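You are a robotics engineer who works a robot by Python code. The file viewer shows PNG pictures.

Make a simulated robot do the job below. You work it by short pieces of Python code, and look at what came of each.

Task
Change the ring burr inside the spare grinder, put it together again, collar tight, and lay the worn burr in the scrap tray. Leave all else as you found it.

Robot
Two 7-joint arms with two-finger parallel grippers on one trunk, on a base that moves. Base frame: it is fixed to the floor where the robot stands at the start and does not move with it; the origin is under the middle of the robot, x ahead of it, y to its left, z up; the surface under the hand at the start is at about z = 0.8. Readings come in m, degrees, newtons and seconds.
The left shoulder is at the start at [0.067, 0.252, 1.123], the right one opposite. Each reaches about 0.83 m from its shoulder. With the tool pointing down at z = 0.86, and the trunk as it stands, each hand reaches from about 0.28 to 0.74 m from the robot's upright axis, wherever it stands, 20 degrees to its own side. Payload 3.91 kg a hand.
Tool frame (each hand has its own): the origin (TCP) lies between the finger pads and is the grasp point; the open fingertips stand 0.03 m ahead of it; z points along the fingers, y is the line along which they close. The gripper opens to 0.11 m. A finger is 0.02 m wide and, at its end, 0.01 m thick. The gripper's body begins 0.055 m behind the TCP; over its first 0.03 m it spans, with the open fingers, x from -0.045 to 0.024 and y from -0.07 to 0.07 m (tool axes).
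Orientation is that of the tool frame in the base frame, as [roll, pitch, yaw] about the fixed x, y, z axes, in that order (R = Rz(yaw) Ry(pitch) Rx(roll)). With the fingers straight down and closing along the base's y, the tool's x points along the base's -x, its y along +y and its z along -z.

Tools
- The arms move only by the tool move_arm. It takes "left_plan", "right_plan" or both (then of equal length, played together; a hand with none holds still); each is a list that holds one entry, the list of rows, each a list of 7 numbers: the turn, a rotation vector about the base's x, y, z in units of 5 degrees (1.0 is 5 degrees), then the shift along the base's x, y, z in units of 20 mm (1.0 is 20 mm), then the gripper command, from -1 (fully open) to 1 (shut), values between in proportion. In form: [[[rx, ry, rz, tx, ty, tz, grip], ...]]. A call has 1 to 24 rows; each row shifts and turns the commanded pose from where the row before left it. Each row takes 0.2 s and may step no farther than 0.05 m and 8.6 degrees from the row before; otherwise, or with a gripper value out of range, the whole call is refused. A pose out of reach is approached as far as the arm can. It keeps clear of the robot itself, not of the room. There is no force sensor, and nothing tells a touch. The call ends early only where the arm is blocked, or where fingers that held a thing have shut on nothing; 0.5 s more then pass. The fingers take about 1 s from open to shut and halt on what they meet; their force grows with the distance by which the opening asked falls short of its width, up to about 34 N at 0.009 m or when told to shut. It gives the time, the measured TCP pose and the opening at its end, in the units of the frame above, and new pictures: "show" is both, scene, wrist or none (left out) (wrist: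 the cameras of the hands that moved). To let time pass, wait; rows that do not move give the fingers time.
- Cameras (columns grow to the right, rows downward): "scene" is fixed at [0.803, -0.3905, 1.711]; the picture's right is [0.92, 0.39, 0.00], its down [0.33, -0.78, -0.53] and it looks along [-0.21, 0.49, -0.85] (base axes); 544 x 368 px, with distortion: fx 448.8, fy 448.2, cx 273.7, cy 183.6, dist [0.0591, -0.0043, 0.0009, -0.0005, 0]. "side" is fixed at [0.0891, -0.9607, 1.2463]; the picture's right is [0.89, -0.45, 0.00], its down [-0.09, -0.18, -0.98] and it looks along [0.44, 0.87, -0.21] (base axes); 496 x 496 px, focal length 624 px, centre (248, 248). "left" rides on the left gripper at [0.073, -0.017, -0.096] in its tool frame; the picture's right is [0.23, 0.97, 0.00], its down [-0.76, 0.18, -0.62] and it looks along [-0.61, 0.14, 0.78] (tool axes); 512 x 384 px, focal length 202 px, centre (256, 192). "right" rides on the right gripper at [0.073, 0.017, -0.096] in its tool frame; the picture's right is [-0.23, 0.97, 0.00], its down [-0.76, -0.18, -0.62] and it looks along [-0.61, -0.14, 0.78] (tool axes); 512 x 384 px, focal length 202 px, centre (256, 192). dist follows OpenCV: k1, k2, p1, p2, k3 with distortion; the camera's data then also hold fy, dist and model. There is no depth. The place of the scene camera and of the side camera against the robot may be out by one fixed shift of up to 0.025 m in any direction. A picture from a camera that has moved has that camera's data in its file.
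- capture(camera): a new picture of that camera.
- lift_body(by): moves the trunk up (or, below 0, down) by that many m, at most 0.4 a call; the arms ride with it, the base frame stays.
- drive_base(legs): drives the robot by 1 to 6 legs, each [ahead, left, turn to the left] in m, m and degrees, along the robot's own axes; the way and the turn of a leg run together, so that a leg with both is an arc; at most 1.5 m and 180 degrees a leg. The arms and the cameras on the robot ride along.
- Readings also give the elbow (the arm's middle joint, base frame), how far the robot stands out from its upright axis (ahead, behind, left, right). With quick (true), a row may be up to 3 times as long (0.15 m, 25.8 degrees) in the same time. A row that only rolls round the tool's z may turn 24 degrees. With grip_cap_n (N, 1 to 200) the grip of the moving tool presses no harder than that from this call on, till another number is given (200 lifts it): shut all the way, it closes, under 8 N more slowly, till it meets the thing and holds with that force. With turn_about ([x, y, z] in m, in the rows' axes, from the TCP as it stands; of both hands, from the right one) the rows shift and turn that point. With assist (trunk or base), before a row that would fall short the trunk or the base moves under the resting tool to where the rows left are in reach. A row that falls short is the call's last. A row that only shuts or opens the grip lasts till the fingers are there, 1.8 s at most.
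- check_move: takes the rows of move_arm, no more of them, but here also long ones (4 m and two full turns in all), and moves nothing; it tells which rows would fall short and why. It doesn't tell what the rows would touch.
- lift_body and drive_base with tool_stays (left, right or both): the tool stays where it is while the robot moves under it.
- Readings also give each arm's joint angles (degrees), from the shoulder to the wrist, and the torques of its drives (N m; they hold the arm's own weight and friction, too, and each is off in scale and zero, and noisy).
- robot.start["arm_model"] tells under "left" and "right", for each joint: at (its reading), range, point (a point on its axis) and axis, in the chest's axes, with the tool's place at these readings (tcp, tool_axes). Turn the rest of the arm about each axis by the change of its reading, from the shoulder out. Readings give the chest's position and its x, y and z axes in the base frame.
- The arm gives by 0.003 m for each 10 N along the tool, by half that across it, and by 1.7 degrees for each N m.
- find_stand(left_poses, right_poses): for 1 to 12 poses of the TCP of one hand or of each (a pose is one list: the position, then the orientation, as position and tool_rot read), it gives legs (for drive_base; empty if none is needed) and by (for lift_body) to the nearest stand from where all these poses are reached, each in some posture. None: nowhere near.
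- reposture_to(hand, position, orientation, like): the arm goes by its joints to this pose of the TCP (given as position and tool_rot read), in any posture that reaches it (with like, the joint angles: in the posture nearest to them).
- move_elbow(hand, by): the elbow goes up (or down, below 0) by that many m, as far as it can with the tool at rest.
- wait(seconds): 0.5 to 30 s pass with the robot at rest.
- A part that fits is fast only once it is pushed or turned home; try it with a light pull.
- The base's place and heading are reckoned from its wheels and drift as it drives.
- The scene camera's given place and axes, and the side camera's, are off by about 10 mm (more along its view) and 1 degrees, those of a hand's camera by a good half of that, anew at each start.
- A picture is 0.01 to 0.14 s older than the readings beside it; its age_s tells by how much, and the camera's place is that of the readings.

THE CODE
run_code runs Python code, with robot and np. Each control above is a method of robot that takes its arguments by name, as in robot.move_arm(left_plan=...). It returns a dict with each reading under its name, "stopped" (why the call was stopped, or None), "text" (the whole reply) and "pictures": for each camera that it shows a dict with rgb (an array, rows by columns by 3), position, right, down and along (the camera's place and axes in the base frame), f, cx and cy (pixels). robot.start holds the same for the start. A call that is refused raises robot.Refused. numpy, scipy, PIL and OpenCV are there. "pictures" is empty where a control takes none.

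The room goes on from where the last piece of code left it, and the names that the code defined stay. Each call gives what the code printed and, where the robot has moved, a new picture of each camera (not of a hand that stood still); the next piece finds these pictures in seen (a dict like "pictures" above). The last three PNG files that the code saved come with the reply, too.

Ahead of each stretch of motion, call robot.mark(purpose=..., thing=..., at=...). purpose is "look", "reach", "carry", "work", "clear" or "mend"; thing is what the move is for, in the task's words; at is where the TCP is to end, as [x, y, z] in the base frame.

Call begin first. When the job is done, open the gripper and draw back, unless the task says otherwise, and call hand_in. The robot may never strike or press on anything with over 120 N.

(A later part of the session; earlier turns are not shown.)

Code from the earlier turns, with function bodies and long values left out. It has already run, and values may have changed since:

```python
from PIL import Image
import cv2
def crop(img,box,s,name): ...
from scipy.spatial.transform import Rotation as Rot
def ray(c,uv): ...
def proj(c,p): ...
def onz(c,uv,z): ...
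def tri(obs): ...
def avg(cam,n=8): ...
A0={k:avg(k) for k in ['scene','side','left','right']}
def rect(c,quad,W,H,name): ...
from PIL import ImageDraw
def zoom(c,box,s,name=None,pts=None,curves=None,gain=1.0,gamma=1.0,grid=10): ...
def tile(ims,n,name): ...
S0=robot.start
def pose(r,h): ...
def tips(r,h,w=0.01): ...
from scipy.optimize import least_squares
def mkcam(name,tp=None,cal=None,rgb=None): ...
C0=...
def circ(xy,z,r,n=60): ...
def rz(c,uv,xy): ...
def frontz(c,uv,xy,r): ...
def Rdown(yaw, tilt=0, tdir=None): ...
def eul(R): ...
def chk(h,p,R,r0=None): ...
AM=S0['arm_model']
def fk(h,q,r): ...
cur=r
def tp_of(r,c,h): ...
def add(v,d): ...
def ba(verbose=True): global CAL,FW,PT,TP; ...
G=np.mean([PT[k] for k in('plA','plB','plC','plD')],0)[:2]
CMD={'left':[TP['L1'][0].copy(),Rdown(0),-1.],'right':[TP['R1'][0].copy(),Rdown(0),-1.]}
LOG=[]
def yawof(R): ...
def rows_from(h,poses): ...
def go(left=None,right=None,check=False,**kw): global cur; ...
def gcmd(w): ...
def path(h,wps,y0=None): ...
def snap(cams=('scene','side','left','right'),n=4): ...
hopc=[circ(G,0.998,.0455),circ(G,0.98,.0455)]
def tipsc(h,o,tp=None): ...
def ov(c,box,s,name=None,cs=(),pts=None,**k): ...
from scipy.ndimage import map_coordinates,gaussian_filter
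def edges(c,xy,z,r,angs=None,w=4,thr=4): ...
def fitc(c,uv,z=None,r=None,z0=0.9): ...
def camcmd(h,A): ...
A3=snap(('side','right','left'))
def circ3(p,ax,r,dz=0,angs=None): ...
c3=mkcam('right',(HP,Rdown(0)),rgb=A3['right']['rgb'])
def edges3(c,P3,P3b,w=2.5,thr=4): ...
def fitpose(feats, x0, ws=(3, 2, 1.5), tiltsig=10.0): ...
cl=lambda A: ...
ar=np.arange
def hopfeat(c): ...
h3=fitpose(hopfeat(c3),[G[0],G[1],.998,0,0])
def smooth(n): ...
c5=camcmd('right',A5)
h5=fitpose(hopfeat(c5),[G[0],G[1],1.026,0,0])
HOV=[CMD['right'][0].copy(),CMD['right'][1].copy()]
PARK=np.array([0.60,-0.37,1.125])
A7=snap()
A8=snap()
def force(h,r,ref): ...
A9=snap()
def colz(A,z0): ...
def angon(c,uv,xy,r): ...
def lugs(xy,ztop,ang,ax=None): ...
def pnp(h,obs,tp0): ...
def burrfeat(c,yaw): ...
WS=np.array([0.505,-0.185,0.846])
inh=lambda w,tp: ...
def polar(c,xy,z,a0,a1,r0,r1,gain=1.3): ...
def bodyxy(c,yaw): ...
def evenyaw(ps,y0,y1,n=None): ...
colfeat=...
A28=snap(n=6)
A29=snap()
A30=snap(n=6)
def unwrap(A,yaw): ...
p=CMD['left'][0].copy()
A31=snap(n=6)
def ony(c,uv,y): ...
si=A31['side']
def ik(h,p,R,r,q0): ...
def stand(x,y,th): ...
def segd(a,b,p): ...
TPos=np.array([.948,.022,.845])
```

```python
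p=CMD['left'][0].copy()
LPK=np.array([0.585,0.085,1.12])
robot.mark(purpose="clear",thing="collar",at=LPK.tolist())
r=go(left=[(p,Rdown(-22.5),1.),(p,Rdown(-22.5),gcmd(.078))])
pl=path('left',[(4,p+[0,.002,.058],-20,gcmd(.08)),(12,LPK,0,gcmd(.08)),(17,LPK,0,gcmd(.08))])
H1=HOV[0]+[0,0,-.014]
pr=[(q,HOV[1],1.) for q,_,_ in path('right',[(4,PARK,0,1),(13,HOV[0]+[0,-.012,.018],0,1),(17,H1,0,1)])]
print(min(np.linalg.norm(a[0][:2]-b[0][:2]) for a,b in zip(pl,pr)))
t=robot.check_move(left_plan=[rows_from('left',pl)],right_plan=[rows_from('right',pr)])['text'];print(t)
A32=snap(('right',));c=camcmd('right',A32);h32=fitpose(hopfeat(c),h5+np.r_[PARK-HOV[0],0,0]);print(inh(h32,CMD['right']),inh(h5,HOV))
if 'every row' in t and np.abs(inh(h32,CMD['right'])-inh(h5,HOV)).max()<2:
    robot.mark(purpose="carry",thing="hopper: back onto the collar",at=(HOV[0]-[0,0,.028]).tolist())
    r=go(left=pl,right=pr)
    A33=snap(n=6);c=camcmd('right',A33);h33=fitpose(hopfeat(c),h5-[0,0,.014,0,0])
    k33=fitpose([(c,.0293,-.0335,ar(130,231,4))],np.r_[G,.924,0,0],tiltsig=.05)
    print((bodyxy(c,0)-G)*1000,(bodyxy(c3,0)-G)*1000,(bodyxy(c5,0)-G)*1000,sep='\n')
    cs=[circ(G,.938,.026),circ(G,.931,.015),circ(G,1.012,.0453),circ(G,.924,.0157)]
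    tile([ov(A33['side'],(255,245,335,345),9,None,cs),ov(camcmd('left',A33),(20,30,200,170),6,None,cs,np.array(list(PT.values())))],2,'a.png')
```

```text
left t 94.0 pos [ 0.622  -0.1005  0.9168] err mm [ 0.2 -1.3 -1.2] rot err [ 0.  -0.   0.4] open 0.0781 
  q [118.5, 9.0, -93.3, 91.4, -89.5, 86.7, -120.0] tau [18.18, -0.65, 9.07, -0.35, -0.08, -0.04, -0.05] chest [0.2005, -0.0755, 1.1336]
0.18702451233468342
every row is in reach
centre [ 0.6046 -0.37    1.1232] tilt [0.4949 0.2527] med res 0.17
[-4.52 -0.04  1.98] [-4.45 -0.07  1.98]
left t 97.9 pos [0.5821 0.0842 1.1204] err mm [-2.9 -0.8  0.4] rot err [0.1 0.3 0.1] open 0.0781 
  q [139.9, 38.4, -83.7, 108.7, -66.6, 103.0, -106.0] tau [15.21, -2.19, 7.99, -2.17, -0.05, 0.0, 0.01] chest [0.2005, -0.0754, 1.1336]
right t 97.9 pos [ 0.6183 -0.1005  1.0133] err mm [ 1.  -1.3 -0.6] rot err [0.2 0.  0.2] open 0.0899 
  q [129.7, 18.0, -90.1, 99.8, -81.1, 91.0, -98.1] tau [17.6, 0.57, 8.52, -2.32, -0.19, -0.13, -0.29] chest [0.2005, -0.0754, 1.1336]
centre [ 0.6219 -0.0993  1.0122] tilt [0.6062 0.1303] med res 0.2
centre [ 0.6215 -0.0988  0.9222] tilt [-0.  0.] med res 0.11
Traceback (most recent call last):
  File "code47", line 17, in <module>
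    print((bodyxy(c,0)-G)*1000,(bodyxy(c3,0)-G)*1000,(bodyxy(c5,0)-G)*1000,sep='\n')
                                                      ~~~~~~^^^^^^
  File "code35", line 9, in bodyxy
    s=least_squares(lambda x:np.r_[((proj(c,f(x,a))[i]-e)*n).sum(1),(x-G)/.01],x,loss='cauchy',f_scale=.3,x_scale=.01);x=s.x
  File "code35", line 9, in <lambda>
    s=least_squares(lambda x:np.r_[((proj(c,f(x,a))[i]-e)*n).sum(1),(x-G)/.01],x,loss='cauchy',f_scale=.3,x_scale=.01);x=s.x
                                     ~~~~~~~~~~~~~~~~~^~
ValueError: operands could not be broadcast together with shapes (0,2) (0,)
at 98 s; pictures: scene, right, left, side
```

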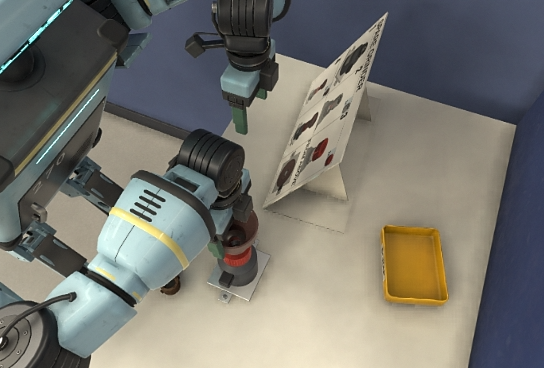

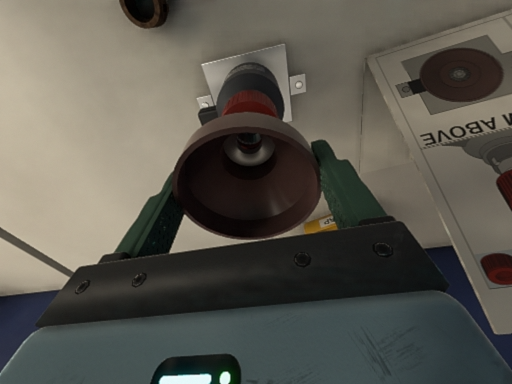

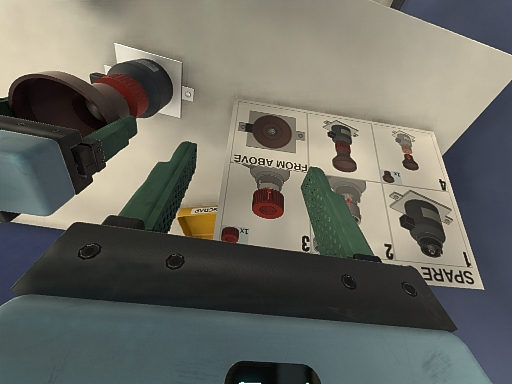

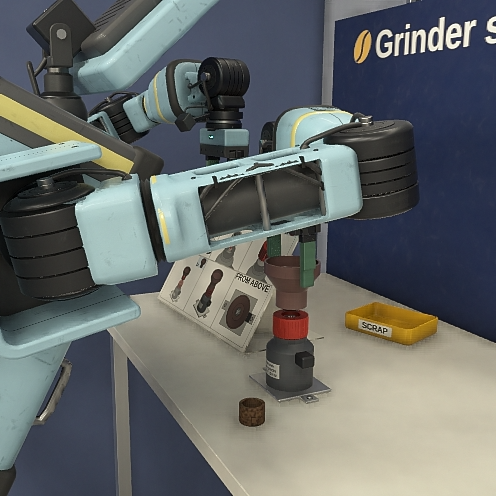

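```python
def cxy(c,z,r_,a,ws=(2.5,1.2)):
    x=np.array(G)
    for w in ws:
        f=lambda x,a:circ3(np.r_[x,z],[0,0,1],r_,0,a)
        e,n,i=edges3(c,f(x,a),f(x,a+.5),w,thr=2)
        x=least_squares(lambda x:np.r_[((proj(c,f(x,a))[i]-e)*n).sum(1),(x-G)/.01],x,loss='cauchy',f_scale=.3,x_scale=.01).x
    return (x-G)*1000
for n,cc,hh in(('seated',c3,h3),('out',c5,h5),('now',c,h33)):
    print(n,cxy(cc,.8905,.0293,ar(125,236,4)),cxy(cc,.8022,.0397,ar(140,221,3)),(hh[:2]-G)*1000,np.degrees(hh[3:]))
cs=[circ(G,.938,.026),circ(G,.931,.015),circ(G,1.012,.0453),circ(G,.924,.0157)]
tile([ov(A33['side'],(255,245,335,345),9,None,cs),zoom(A33['side'],(255,245,335,345),9)],2,'a.png')
```

```text
seated [-0.0949  0.0431] [ 0.0876 -0.3615] [-0.0375 -0.2288] [ 0.4429 -0.1331]
out [-1.0662 -0.0447] [-0.7599 -0.365 ] [ 0.0345 -0.0742] [0.5743 0.1808]
now [-0.6981  0.6616] [-0.5512 -0.2668] [ 0.0942 -0.0533] [0.6062 0.1303]
at 98 s; pictures: a.png
```

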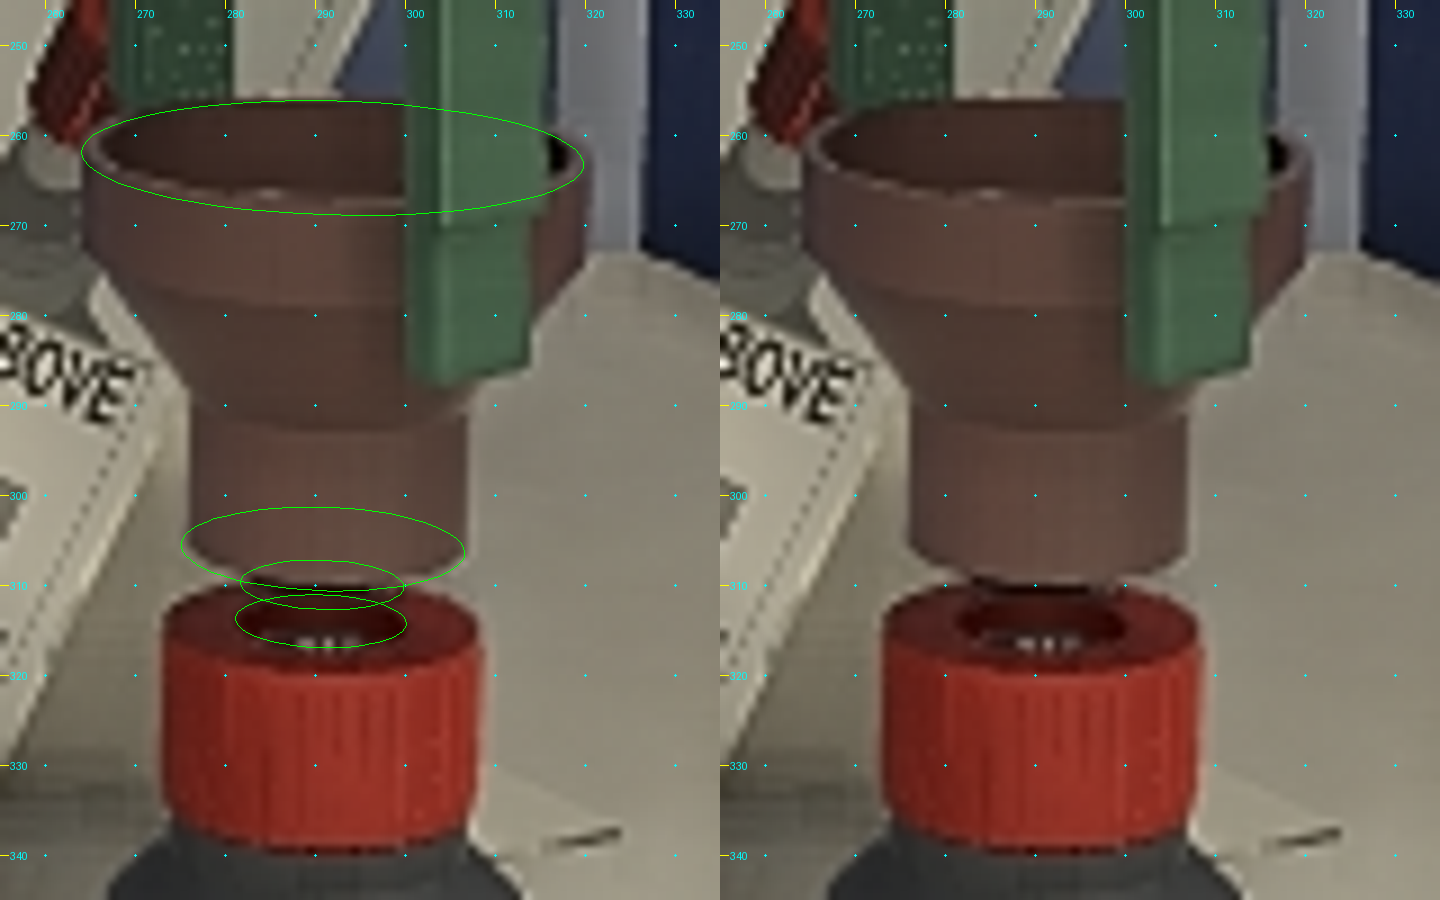

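```python
REFR=LOG[-1][3]
H2=H1+[-.0008,.0005,0];SEAT=H2-[0,0,.0143]
robot.mark(purpose="work",thing="hopper: press it home",at=SEAT.tolist())
r=go(right=[(H2-[0,0,d],HOV[1],1.) for d in(.001,.004,.007,.010,.013,.0155,.0173)]);print(force('right',cur,REFR))
def hopstate():
    A=snap(('side','right','left'),n=6);c=camcmd('right',A);p,R=CMD['right'][:2]
    global hlast
    x=fitpose(hopfeat(c),np.r_[p+R@hlast/1000,.01,0]);hlast=inh(x,CMD['right']);print('in hand',hlast);return A
hlast=inh(h5,HOV)
A34=hopstate()
tile([ov(A['side'],(255,250,330,345),9,None,hopc) for A in(A3,A34)],2,'a.png')
```

```text
right t 99.7 pos [ 0.617  -0.0998  0.9998] err mm [ 0.5 -1.1  3.2] rot err [ 0.4 -0.2  0.1] open 0.0899 
  q [128.3, 18.1, -91.0, 100.6, -82.9, 89.7, -97.5] tau [15.74, -1.26, 7.65, -2.35, -0.2, -0.46, -0.17] chest [0.2003, -0.0757, 1.1336]
('F by hand', array([ 1.9,  5.4, -5.4]), 'Mz', np.float64(0.12), 'fk', array([ 0.6177, -0.0994,  0.9984]))
centre [ 0.6211 -0.0988  0.9948] tilt [0.5154 0.1835] med res 0.18
in hand [-4.51 -0.08  1.97]
at 100 s; pictures: scene, right, side, a.png
```

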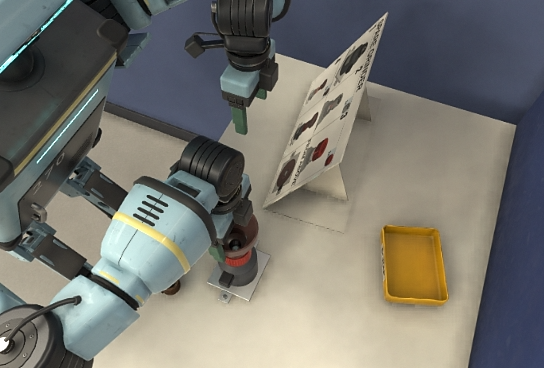

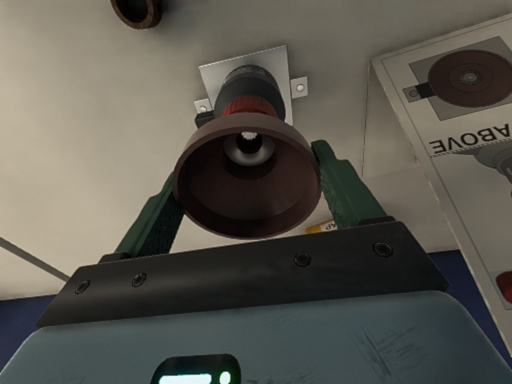

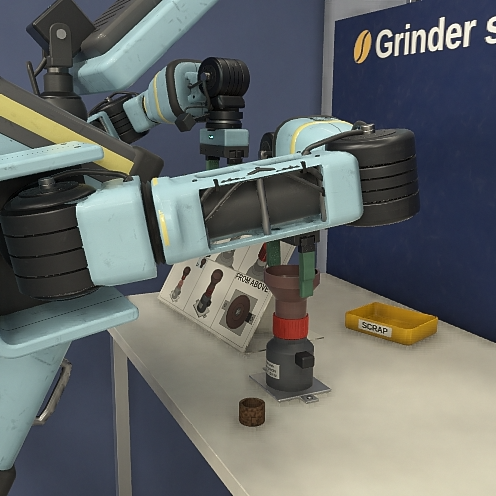

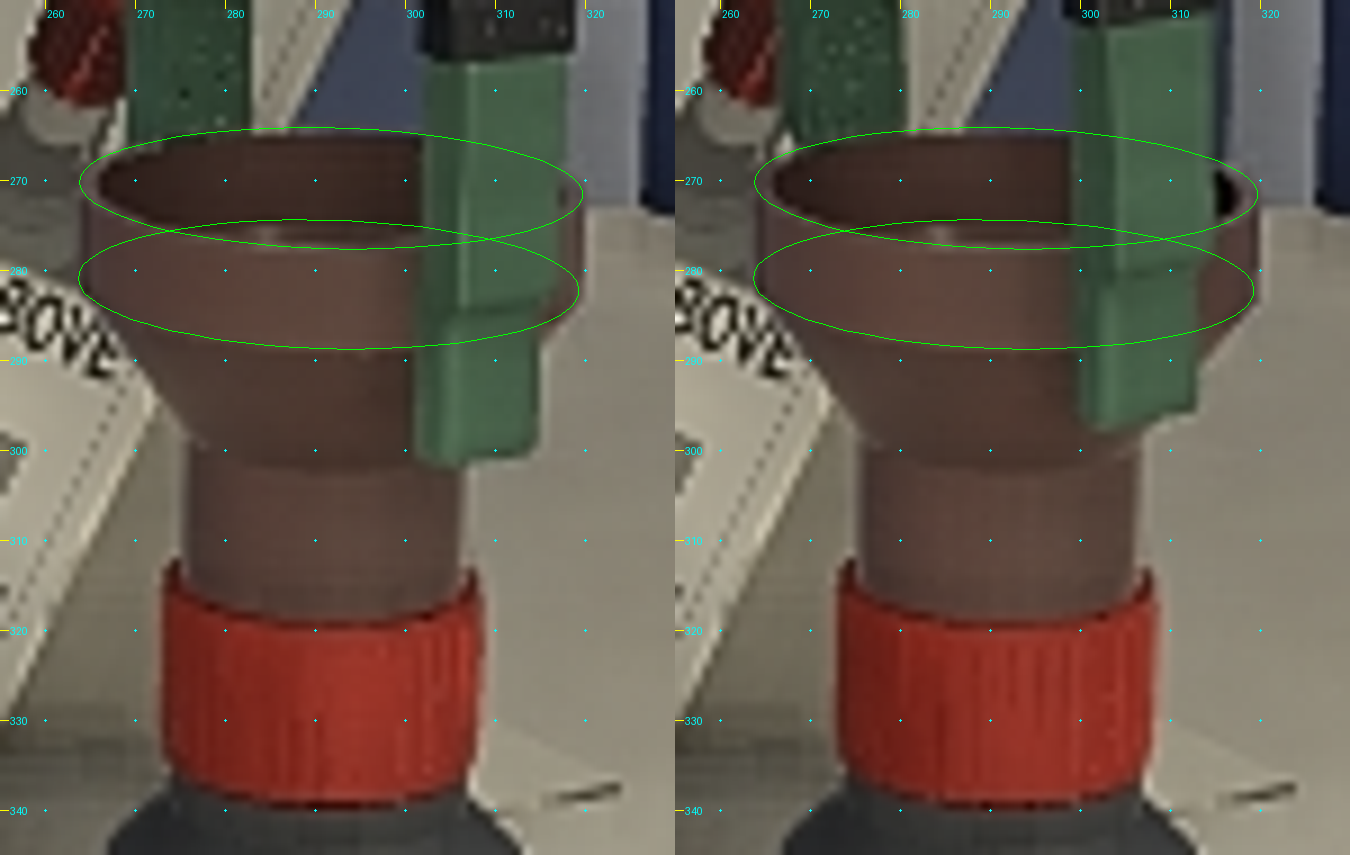

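```python
r=go(right=[(SEAT-[0,0,d],HOV[1],1.) for d in(.005,.007,.0075)]);print(force('right',cur,REFR))
A35=hopstate();slip=(1.97-hlast[2])/1000
S2=SEAT-[0,0,slip]
robot.mark(purpose="work",thing="hopper: check it with a light pull",at=(S2+[0,0,.0022]).tolist())
r=go(right=[(S2+[0,0,d],HOV[1],1.) for d in(-.003,0,.0012,.0022)]);print(force('right',cur,REFR))
A36=hopstate()
def rimz(A):
    c=A['side'];e=edges(c,G,.998,.0453,ar(50,100,2),w=2.5);e2=edges(c,G,.924,.026,ar(205,275,3),w=2.5);return e[:,1].mean(),e2[:,1].mean()
for A in(A3,A34,A35,A36):print(rimz(A))
tile([ov(A['side'],(255,250,330,345),7,None,hopc) for A in(A3,A35,A36)],3,'a.png')
```

```text
right t 100.5 pos [ 0.6168 -0.0999  0.9997] err mm [ 0.3 -1.2  7.6] rot err [ 0.4 -0.4  0.1] open 0.0897 
  q [128.2, 18.2, -90.9, 100.7, -83.0, 89.7, -97.5] tau [11.15, -0.72, 3.82, -0.85, 0.27, -0.17, -0.22] chest [0.1999, -0.0756, 1.1337]
('F by hand', array([ -2.1,   0.9, -15. ]), 'Mz', np.float64(0.07), 'fk', array([ 0.6177, -0.0997,  0.9983]))
centre [ 0.6211 -0.0988  0.9903] tilt [0.5104 0.174 ] med res 0.17
in hand [-4.51 -0.07  1.97]
right t 101.6 pos [ 0.6169 -0.0999  0.9998] err mm [ 0.4 -1.2 -2. ] rot err [ 0.3 -0.2  0.1] open 0.0898 
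  q [129.1, 18.2, -91.7, 100.8, -82.4, 89.1, -97.4] tau [19.24, -0.89, 9.86, -1.91, 0.63, 0.11, -0.15] chest [0.1999, -0.0762, 1.1327]
('F by hand', array([-1.6,  2.8,  3.7]), 'Mz', np.float64(0.14), 'fk', array([ 0.6174, -0.1   ,  0.9997]))
centre [ 0.6211 -0.0988  1.    ] tilt [0.4881 0.185 ] med res 0.19
in hand [-4.53 -0.06  2.  ]
(np.float64(264.81876314029773), np.float64(319.8049505744704))
(np.float64(265.11703226582085), np.float64(319.7842546734375))
(np.float64(265.12113408095223), np.float64(319.79251866024305))
(np.float64(265.12946197658226), np.float64(319.7842546734375))
at 102 s; pictures: scene, side, a.png
```

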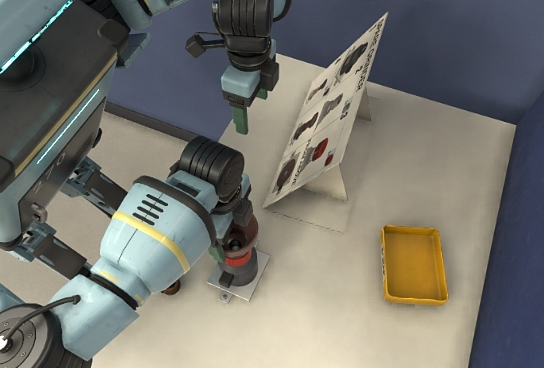

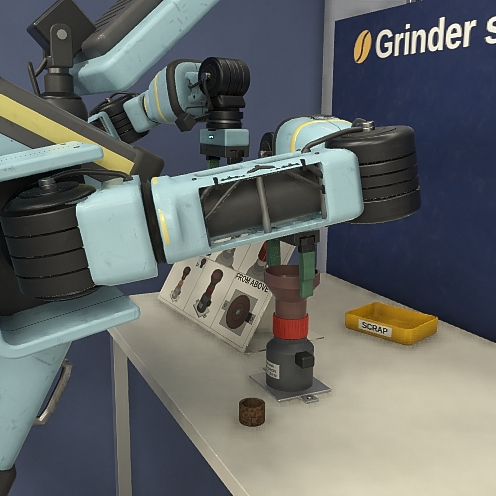

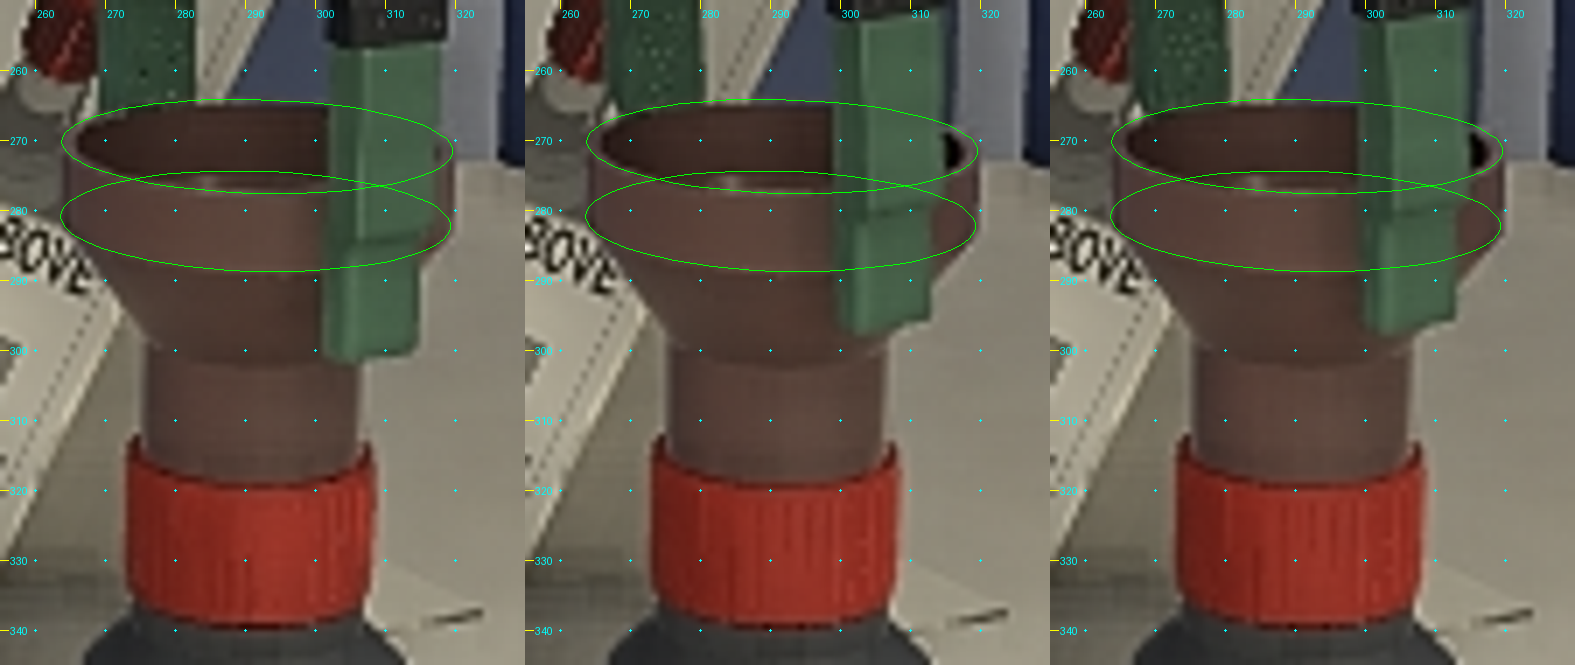

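```python
r=go(right=[(S2+[0,0,.0034],HOV[1],1.)]);print(force('right',cur,REFR))
A37=hopstate();print(rimz(A37))
wb=fitpose([(A31['scene'],.019,0,ar(30,200,8)),(A31['side'],.019,0,ar(0,130,8)),(A31['side'],.019,-.027,ar(180,310,8))],[WS[0],WS[1],.826,0,0],ws=(2,1.5),tiltsig=.05)
```

```text
right t 102.0 pos [ 0.617  -0.0998  0.9998] err mm [ 0.5 -1.1 -3.2] rot err [ 0.3 -0.2  0.2] open 0.0898 
  q [129.1, 18.1, -91.7, 100.7, -82.3, 89.1, -97.5] tau [19.49, -0.45, 11.24, -2.64, 0.09, -0.4, -0.26] chest [0.2, -0.0764, 1.1327]
('F by hand', array([0.7, 4.1, 5.1]), 'Mz', np.float64(0.03), 'fk', array([ 0.6173, -0.0994,  0.9997]))
centre [ 0.6211 -0.0988  1.0012] tilt [0.5045 0.1841] med res 0.17
in hand [-4.52 -0.08  1.99]
(np.float64(265.0963616730226), np.float64(319.7842546734375))
centre [ 0.5056 -0.1866  0.8268] tilt [-0.0004 -0.0007] med res 0.16
at 102 s; pictures: scene, side
```

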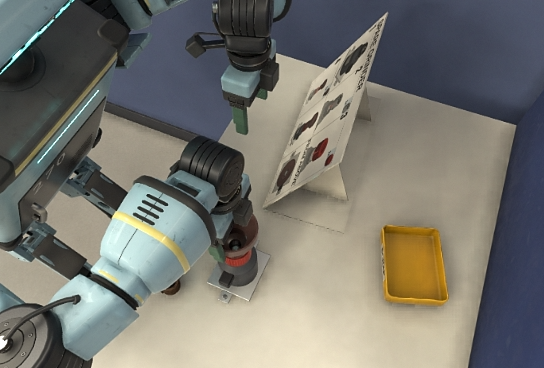

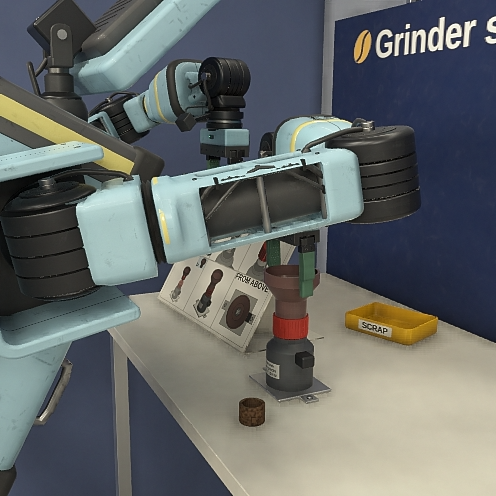

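```python
robot.mark(purpose="clear",thing="hopper",at=(S2+[0,0,.05]).tolist())
r=go(right=[(S2-[0,0,.0005],HOV[1],1.),(S2-[0,0,.0005],HOV[1],-1.)])
WG=np.array([wb[0],wb[1],.839])
g=gcmd(.062)
pr=path('right',[(4,S2+[0,-.001,.047],0,-1),(7,[.565,-.14,1.055],12,gcmd(.09)),(10,[WG[0]-.002,WG[1]-.003,1.01],23,gcmd(.068)),(15,WG+[0,0,.04],25,g),(18,WG,25,g)])
pr=[(p,Rot.from_euler('y',-2.8*max(0,1-max(0,i-2)/5),degrees=True).as_matrix()@R,gg) for i,(p,R,gg) in enumerate(pr)]
for p,_,gg in pr[:12]: print(p,round(np.linalg.norm(p[:2]-G),3))
t=robot.check_move(right_plan=[rows_from('right',pr)])['text'];print(t)
if 'every row' in t:
    robot.mark(purpose="reach",thing="worn burr",at=WG.tolist())
    r=go(right=pr)
    A38=snap();c=camcmd('right',A38);w38=fitpose(burrfeat(c,25),wb,tiltsig=.05);print(inh(w38,CMD['right']))
```

```text
right t 102.7 pos [ 0.6179 -0.0979  0.9976] err mm [ 1.4  0.8 -1.5] rot err [0.2 0.1 0. ] open 0.1097 
  q [128.9, 17.9, -91.7, 100.2, -82.1, 89.3, -97.8] tau [17.23, -0.2, 8.42, -2.77, -0.1, 0.0, -0.28] chest [0.1995, -0.0762, 1.1328]
[ 0.6165 -0.0988  1.0057] 0.005
[ 0.6165 -0.099   1.0206] 0.005
[ 0.6165 -0.0993  1.0367] 0.005
[ 0.6165 -0.0997  1.0466] 0.005
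[ 0.6073 -0.1071  1.0507] 0.017
[ 0.5866 -0.1231  1.0538] 0.042
[ 0.565 -0.14   1.055] 0.07
[ 0.5408 -0.1594  1.0475] 0.101
[ 0.5153 -0.18    1.03  ] 0.134
[ 0.5036 -0.1896  1.01  ] 0.149
[ 0.5038 -0.1892  0.9872] 0.148
[ 0.5043 -0.1885  0.9587] 0.148
every row is in reach
right t 106.7 pos [ 0.508  -0.1881  0.838 ] err mm [ 2.4 -1.5 -1. ] rot err [-0.2  0.1 -0.2] open 0.0614 
  q [111.3, 34.5, -102.2, 127.8, -104.1, 81.1, -109.6] tau [14.0, -0.48, 7.17, 0.34, -0.14, -0.09, -0.26] chest [0.1993, -0.0758, 1.1328]
centre [ 0.5036 -0.1853  0.8285] tilt [ 0.0011 -0.0001] med res 0.11
[ 1.21  1.93 10.51]
at 107 s; pictures: scene, right, side
```

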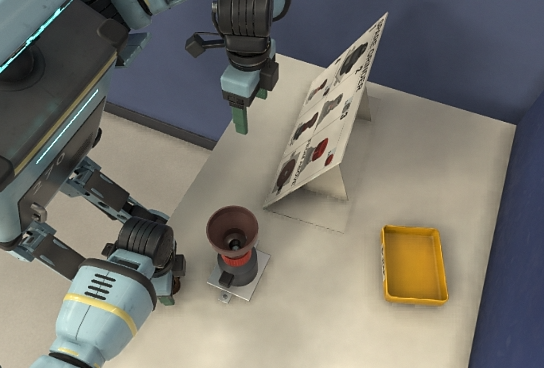

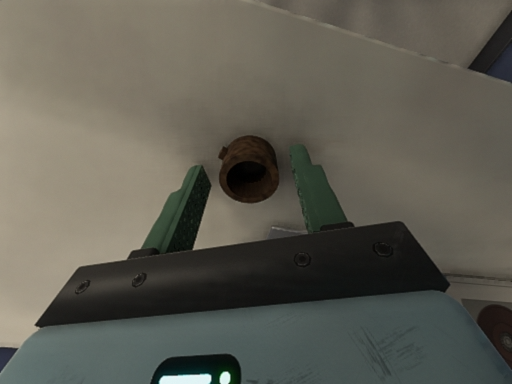

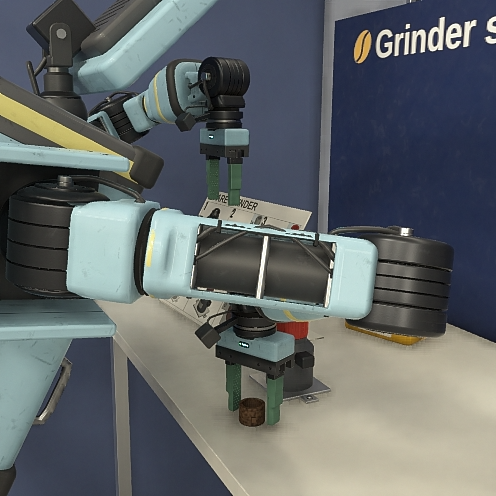

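```python
WG2=WG+Rdown(25)@[0,.0019,0]
r=go(right=[(WG2,Rdown(25),gcmd(.05)),(WG2,Rdown(25),1.)])
robot.mark(purpose="carry",thing="worn burr: to the scrap tray",at=[0.948,0.025,0.843])
RC=np.array([.68,-.36,.975])
pr=path('right',[(3,WG2+[0,-.015,.045],22,1),(7,[.55,-.28,.95],5,1),(13,RC,-13,1)])
t=robot.check_move(right_plan=[rows_from('right',pr)])['text'];print(t)
if 'every row' in t and cur['right_opening']>0.033:
    r=go(right=pr)
    A39=snap();c=camcmd('right',A39);w39=fitpose(burrfeat(c,-13),np.r_[RC-[.001,0,.0105],0,0],tiltsig=.05);print(inh(w39,CMD['right']))
    print('table leg',onz(C0['R0'],(160,92),0))
    x0,y0,th0=cur['robot x, y, heading']
    for s in np.linspace(0,1,5):
        for dx,dy in((.125,-.06),(.134,-.028)):
            st=stand(x0+dx*s,y0+dy*s,30*s);out=[]
            for h in('right','left'):
                p,R,pts,_=fk(h,cur[h+'_joint angles'],st)
                out+=[h,p.round(3),pts[3].round(3),round(min(segd(pts[i],pts[i+1],np.r_[G,1.]) for i in range(1,6)),3)]
            print(*out)
```

```text
right t 107.5 pos [ 0.5044 -0.1851  0.8379] err mm [-0.4 -0.3 -1.1] rot err [-0.2  0.1 -0.2] open 0.0379 
  q [111.2, 34.0, -102.1, 128.0, -104.1, 81.3, -109.0] tau [14.14, -0.1, 7.19, 0.17, -0.12, -0.13, -0.21] chest [0.1993, -0.0758, 1.1328]
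every row is in reach
right t 110.7 pos [ 0.6799 -0.3611  0.9743] err mm [-0.1 -1.1 -0.7] rot err [ 0.1  0.2 -0. ] open 0.0379 
  q [124.4, 50.9, -92.1, 97.8, -85.3, 92.5, -120.0] tau [16.98, -1.12, 8.71, -1.43, -0.11, -0.09, -0.22] chest [0.1993, -0.0758, 1.133]
centre [ 0.6794 -0.3599  0.9649] tilt [-0.0007  0.0001] med res 0.2
[ 0.62 -0.01 10.15]
table leg [ 0.4646 -0.7133  0.    ]
right [ 0.68  -0.364  0.973] [ 0.449 -0.568  1.149] 0.292 left [0.584 0.082 1.12 ] [0.476 0.359 1.231] 0.315
right [ 0.68  -0.364  0.973] [ 0.449 -0.568  1.149] 0.292 left [0.584 0.082 1.12 ] [0.476 0.359 1.231] 0.315
right [ 0.744 -0.307  0.973] [ 0.542 -0.539  1.149] 0.265 left [0.591 0.122 1.12 ] [0.447 0.383 1.231] 0.339
right [ 0.746 -0.299  0.973] [ 0.544 -0.531  1.149] 0.26 left [0.593 0.13  1.12 ] [0.449 0.391 1.231] 0.344
right [ 0.799 -0.247  0.973] [ 0.629 -0.503  1.149] 0.255 left [0.591 0.159 1.12 ] [0.414 0.399 1.231] 0.364
right [ 0.803 -0.231  0.973] [ 0.633 -0.487  1.149] 0.249 left [0.595 0.175 1.12 ] [0.419 0.415 1.231] 0.375
right [ 0.843 -0.184  0.973] [ 0.708 -0.461  1.149] 0.261 left [0.584 0.191 1.12 ] [0.378 0.406 1.231] 0.388
right [ 0.85  -0.16   0.973] [ 0.715 -0.437  1.149] 0.26 left [0.591 0.215 1.12 ] [0.385 0.43  1.231] 0.406
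right [ 0.877 -0.12   0.973] [ 0.78  -0.412  1.149] 0.279 left [0.572 0.218 1.12 ] [0.339 0.404 1.231] 0.41
right [ 0.886 -0.088  0.973] [ 0.789 -0.38   1.149] 0.265 left [0.581 0.25  1.12 ] [0.348 0.436 1.231] 0.434
at 111 s; pictures: scene, right, side
```

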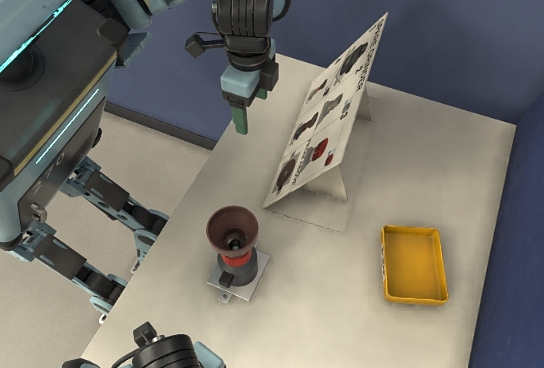

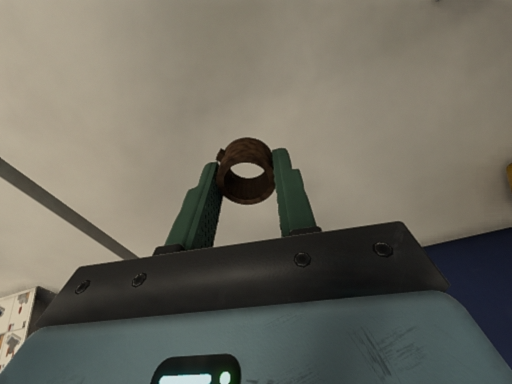

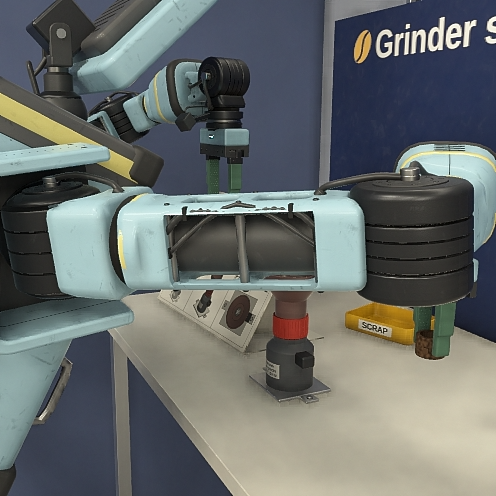

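```python
r=robot.drive_base(legs=[[0.115,-0.05,30]]);print(r['text']);cur=r
A40=snap()
for h in('left','right'): CMD[h][0],CMD[h][1]=A40[h]['tp'][0].copy(),A40[h]['tp'][1].copy()
print(CMD['right'][0],yawof(CMD['right'][1]))
tc=np.array([onz(A31['scene'],uv,0.836) for uv in [(382,225),(439,229),(448,304),(385,300),(382,225)]]);print(tc,tc[:4].mean(0))
ov(A40['right'],(150,0,512,260),4,'a.png',[tc],np.array(list(PT.values())),gain=1.3,grid=20)
tile([ov(A31['side'],(335,290,450,355),8,None,[tc]),ov(A31['scene'],(370,215,460,315),7,None,[tc])],2,'b.png')
```

```text
time_s: 112.6
left_position: [0.5721, 0.2594, 1.1195]
left_tool_rot: [180.0, -0.2, -150.2]
left_opening: 0.0781
left_joint angles: [139.8, 38.4, -83.7, 108.8, -66.7, 102.8, -106.0]
left_joint torques: [16.18, -2.06, 7.41, -2.57, -0.15, 0.01, 0.07]
left_elbow: [0.3407, 0.4464, 1.2309]
right_position: [0.8749, -0.0805, 0.9745]
right_tool_rot: [179.7, 0.2, -163.3]
right_opening: 0.0379
right_joint angles: [124.4, 51.1, -92.0, 98.2, -85.5, 92.2, -119.8]
right_joint torques: [16.77, -1.06, 8.99, -1.57, -0.12, -0.09, -0.23]
right_elbow: [0.779, -0.3718, 1.1503]
trunk travel left (down, up): [-0.388, 0.126]
robot x, y, heading: [0.2733, -0.0934, 29.9]
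stands out: [0.58, 0.296, 0.501, 0.561]
chest position: [0.3168, -0.0681, 1.1332]
chest axes: [[0.7675, 0.4384, -0.4677], [-0.4961, 0.8683, -0.0001], [0.4061, 0.2321, 0.8839]]
[ 0.8758 -0.0798  0.9748] 16.663165604745142
[[ 0.8741  0.0968  0.836 ]
 [ 0.9889  0.1338  0.836 ]
 [ 1.036  -0.0214  0.836 ]
 [ 0.9214 -0.0608  0.836 ]
 [ 0.8741  0.0968  0.836 ]] [0.9551 0.0371 0.836 ]
at 113 s; pictures: scene, right, left, side, a.png, b.png
```

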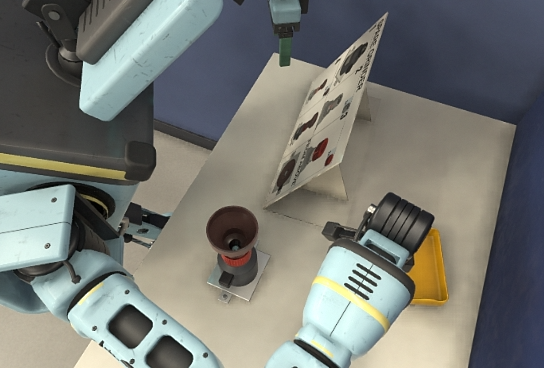

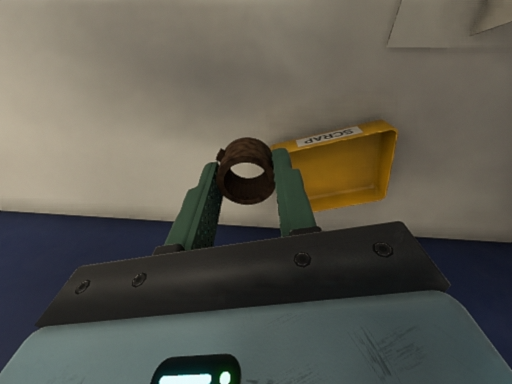

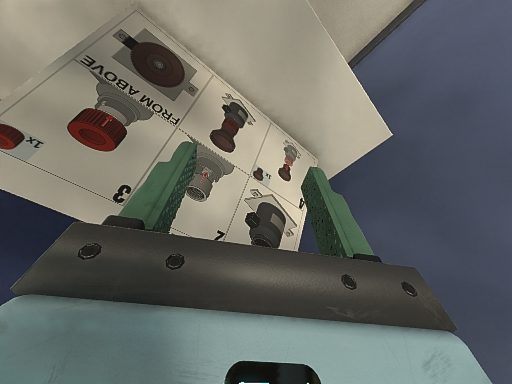

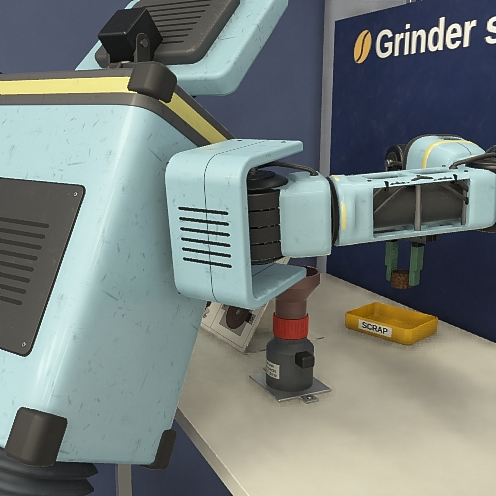

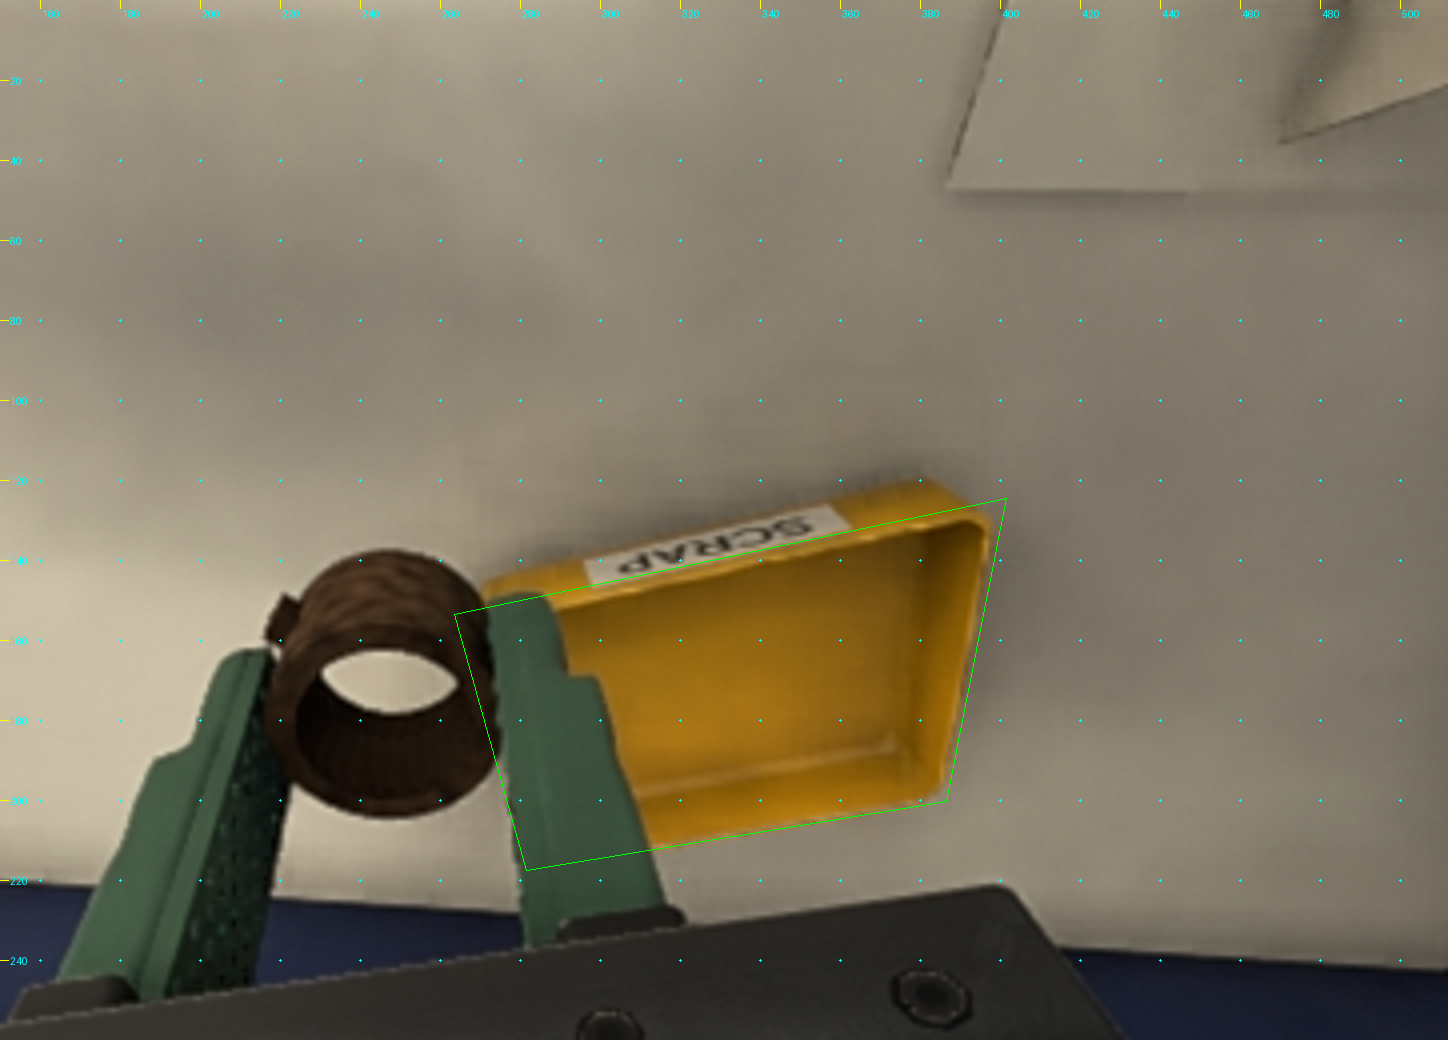

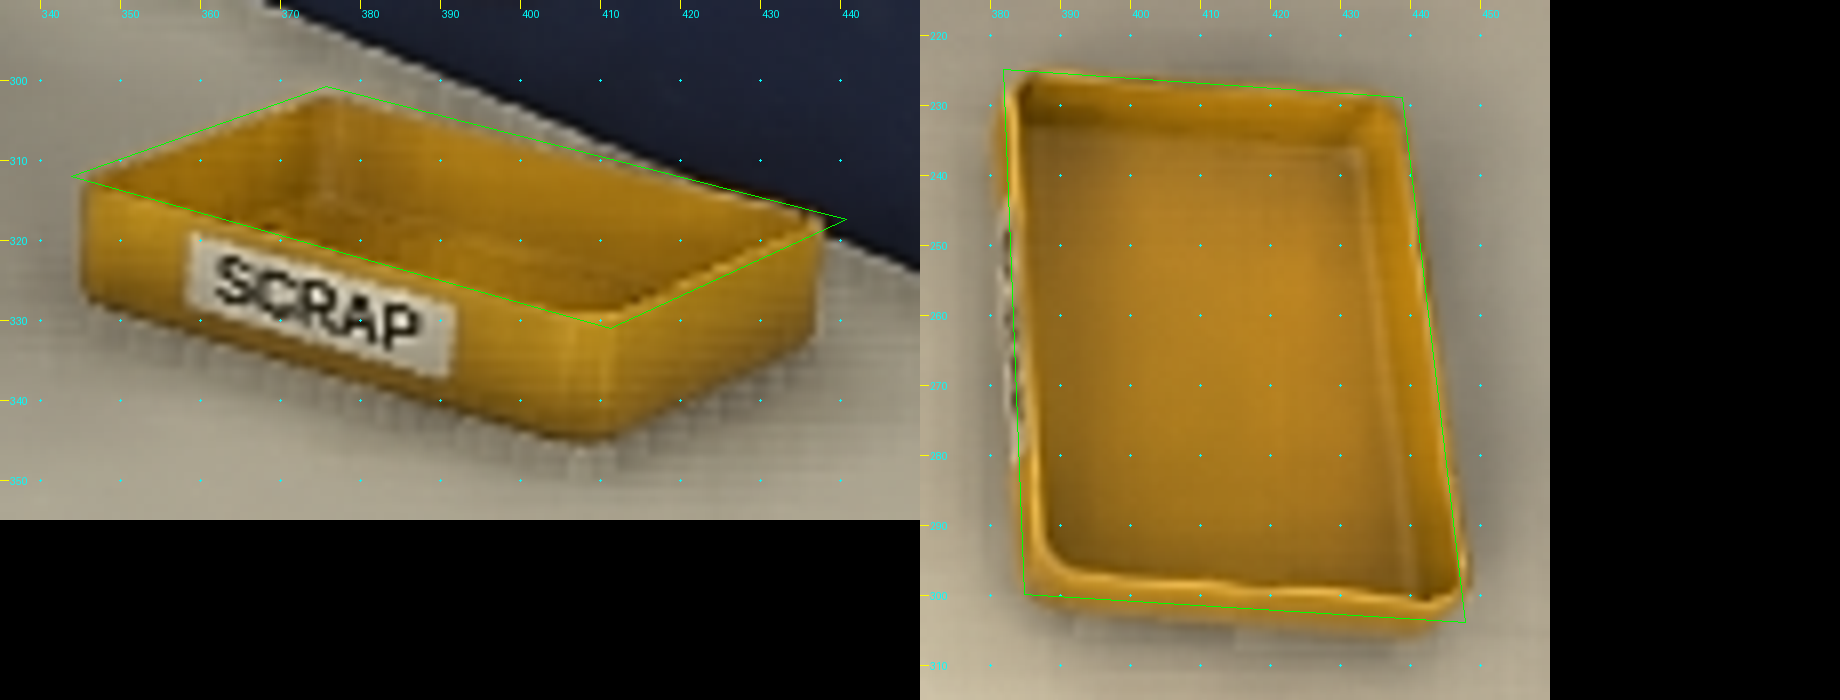

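```python
TPos=np.array([.951,.026,.8415])
q,e=ik('right',TPos,Rdown(17),cur,np.array(cur['right_joint angles']));pts=fk('right',q,cur)[2]
print(q,e,pts,min(segd(pts[i],pts[i+1],np.r_[G,1.]) for i in range(1,6)))
pr=path('right',[(7,TPos+[-.003,-.005,.068],17,1),(10,TPos+[0,0,.014],17,1),(13,TPos,17,1)])
t=robot.check_move(right_plan=[rows_from('right',pr)])['text'];print(t)
if 'every row' in t:
    robot.mark(purpose="carry",thing="worn burr: into the scrap tray",at=TPos.tolist())
    r=go(right=pr)
    A41=snap();c=camcmd('right',A41);w41=fitpose(burrfeat(c,17),np.r_[TPos-[.001,0,.0105],0,0],tiltsig=.05);print(inh(w41,CMD['right']),A41['right']['tp'][0],fk('right',cur['right_joint angles'],cur)[0])
```

```text
[ 111.4261   26.1646  -95.4891   58.7478  -90.6656   79.8596 -134.3348] 2.610334503552735e-06 [[ 0.4224 -0.2174  1.1239]
 [ 0.4572 -0.2781  1.1239]
 [ 0.5563 -0.2722  1.1138]
 [ 0.7855 -0.2288  1.086 ]
 [ 0.8566 -0.1566  1.0683]
 [ 0.951   0.026   1.0315]
 [ 0.951   0.026   0.9765]] 0.18766642505627237
every row is in reach
right t 115.7 pos [0.9535 0.0259 0.8428] err mm [ 2.5 -0.1  1.3] rot err [0.  0.2 0.2] open 0.0379 
  q [110.7, 26.0, -93.9, 58.2, -91.6, 80.7, -134.8] tau [21.51, -0.57, 6.69, -0.95, -0.02, 0.07, -0.23] chest [0.3172, -0.0688, 1.1338]
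centre [0.9506 0.0258 0.8314] tilt [-0.0002 -0.0003] med res 0.11
[ 0.43 -0.08 10.15] [0.9528 0.0263 0.8425] [0.9518 0.026  0.8421]
at 116 s; pictures: scene, right, side
```

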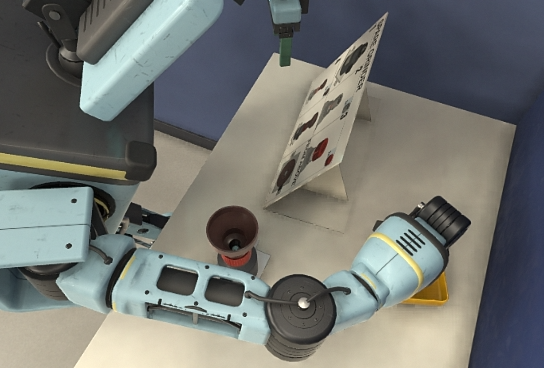

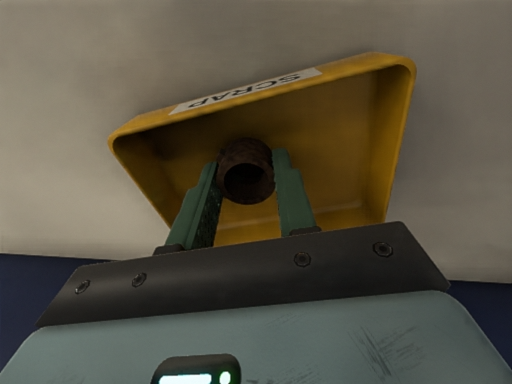

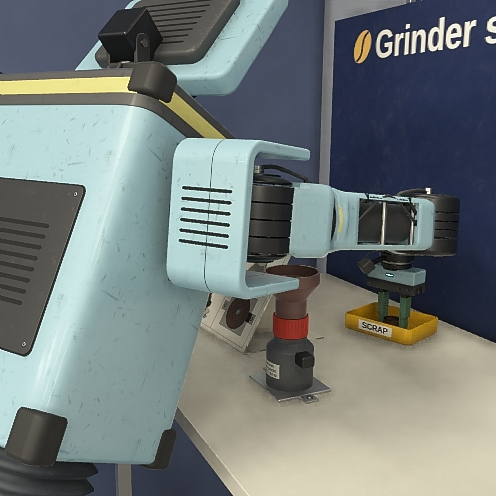

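```python
END=np.array([.85,-.20,1.05])
robot.mark(purpose="clear",thing="worn burr in the scrap tray",at=END.tolist())
r=go(right=[(TPos,Rdown(17),gcmd(.058))])
pr=path('right',[(4,TPos+[-.001,-.003,.06],17,gcmd(.062)),(13,END,17,-1)])
t=robot.check_move(right_plan=[rows_from('right',pr)])['text'];print(t)
if 'every row' in t:
    r=go(right=pr)
    A42=snap(n=6);print(rimz(A42),rimz(C0 and {'side':mkcam('side',rgb=A0['side']['rgb'])}))
    tile([zoom(A['side'],(235,250,450,415),4) for A in(A0,A42)]+[zoom(A['scene'],(190,130,470,320),3,grid=20) for A in(A0,A42)],2,'a.png')
    zoom(A42['right'],(280,120,440,240),7,'b.png',gain=1.6)
```

```text
right t 116.2 pos [0.9527 0.0261 0.8402] err mm [ 1.7  0.1 -1.3] rot err [0.  0.2 0.2] open 0.058 
  q [110.7, 25.9, -94.0, 58.2, -91.6, 80.6, -134.8] tau [21.51, 0.34, 6.99, -1.0, -0.05, -0.04, -0.26] chest [0.3173, -0.0688, 1.1337]
every row is in reach
right t 119.3 pos [ 0.8488 -0.1987  1.0489] err mm [-1.2  1.3 -1.1] rot err [ 0.1  0.2 -0.2] open 0.1086 
  q [132.9, 69.8, -87.6, 110.2, -79.1, 103.5, -125.3] tau [12.2, -3.66, 8.12, -2.5, 0.03, 0.05, -0.22] chest [0.3173, -0.0689, 1.1336]
(np.float64(262.0417586397681), np.float64(319.83359983922946)) (np.float64(265.07147421911856), np.float64(319.78841736606864))
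at 119 s; pictures: scene, right, side, a.png, b.png
```

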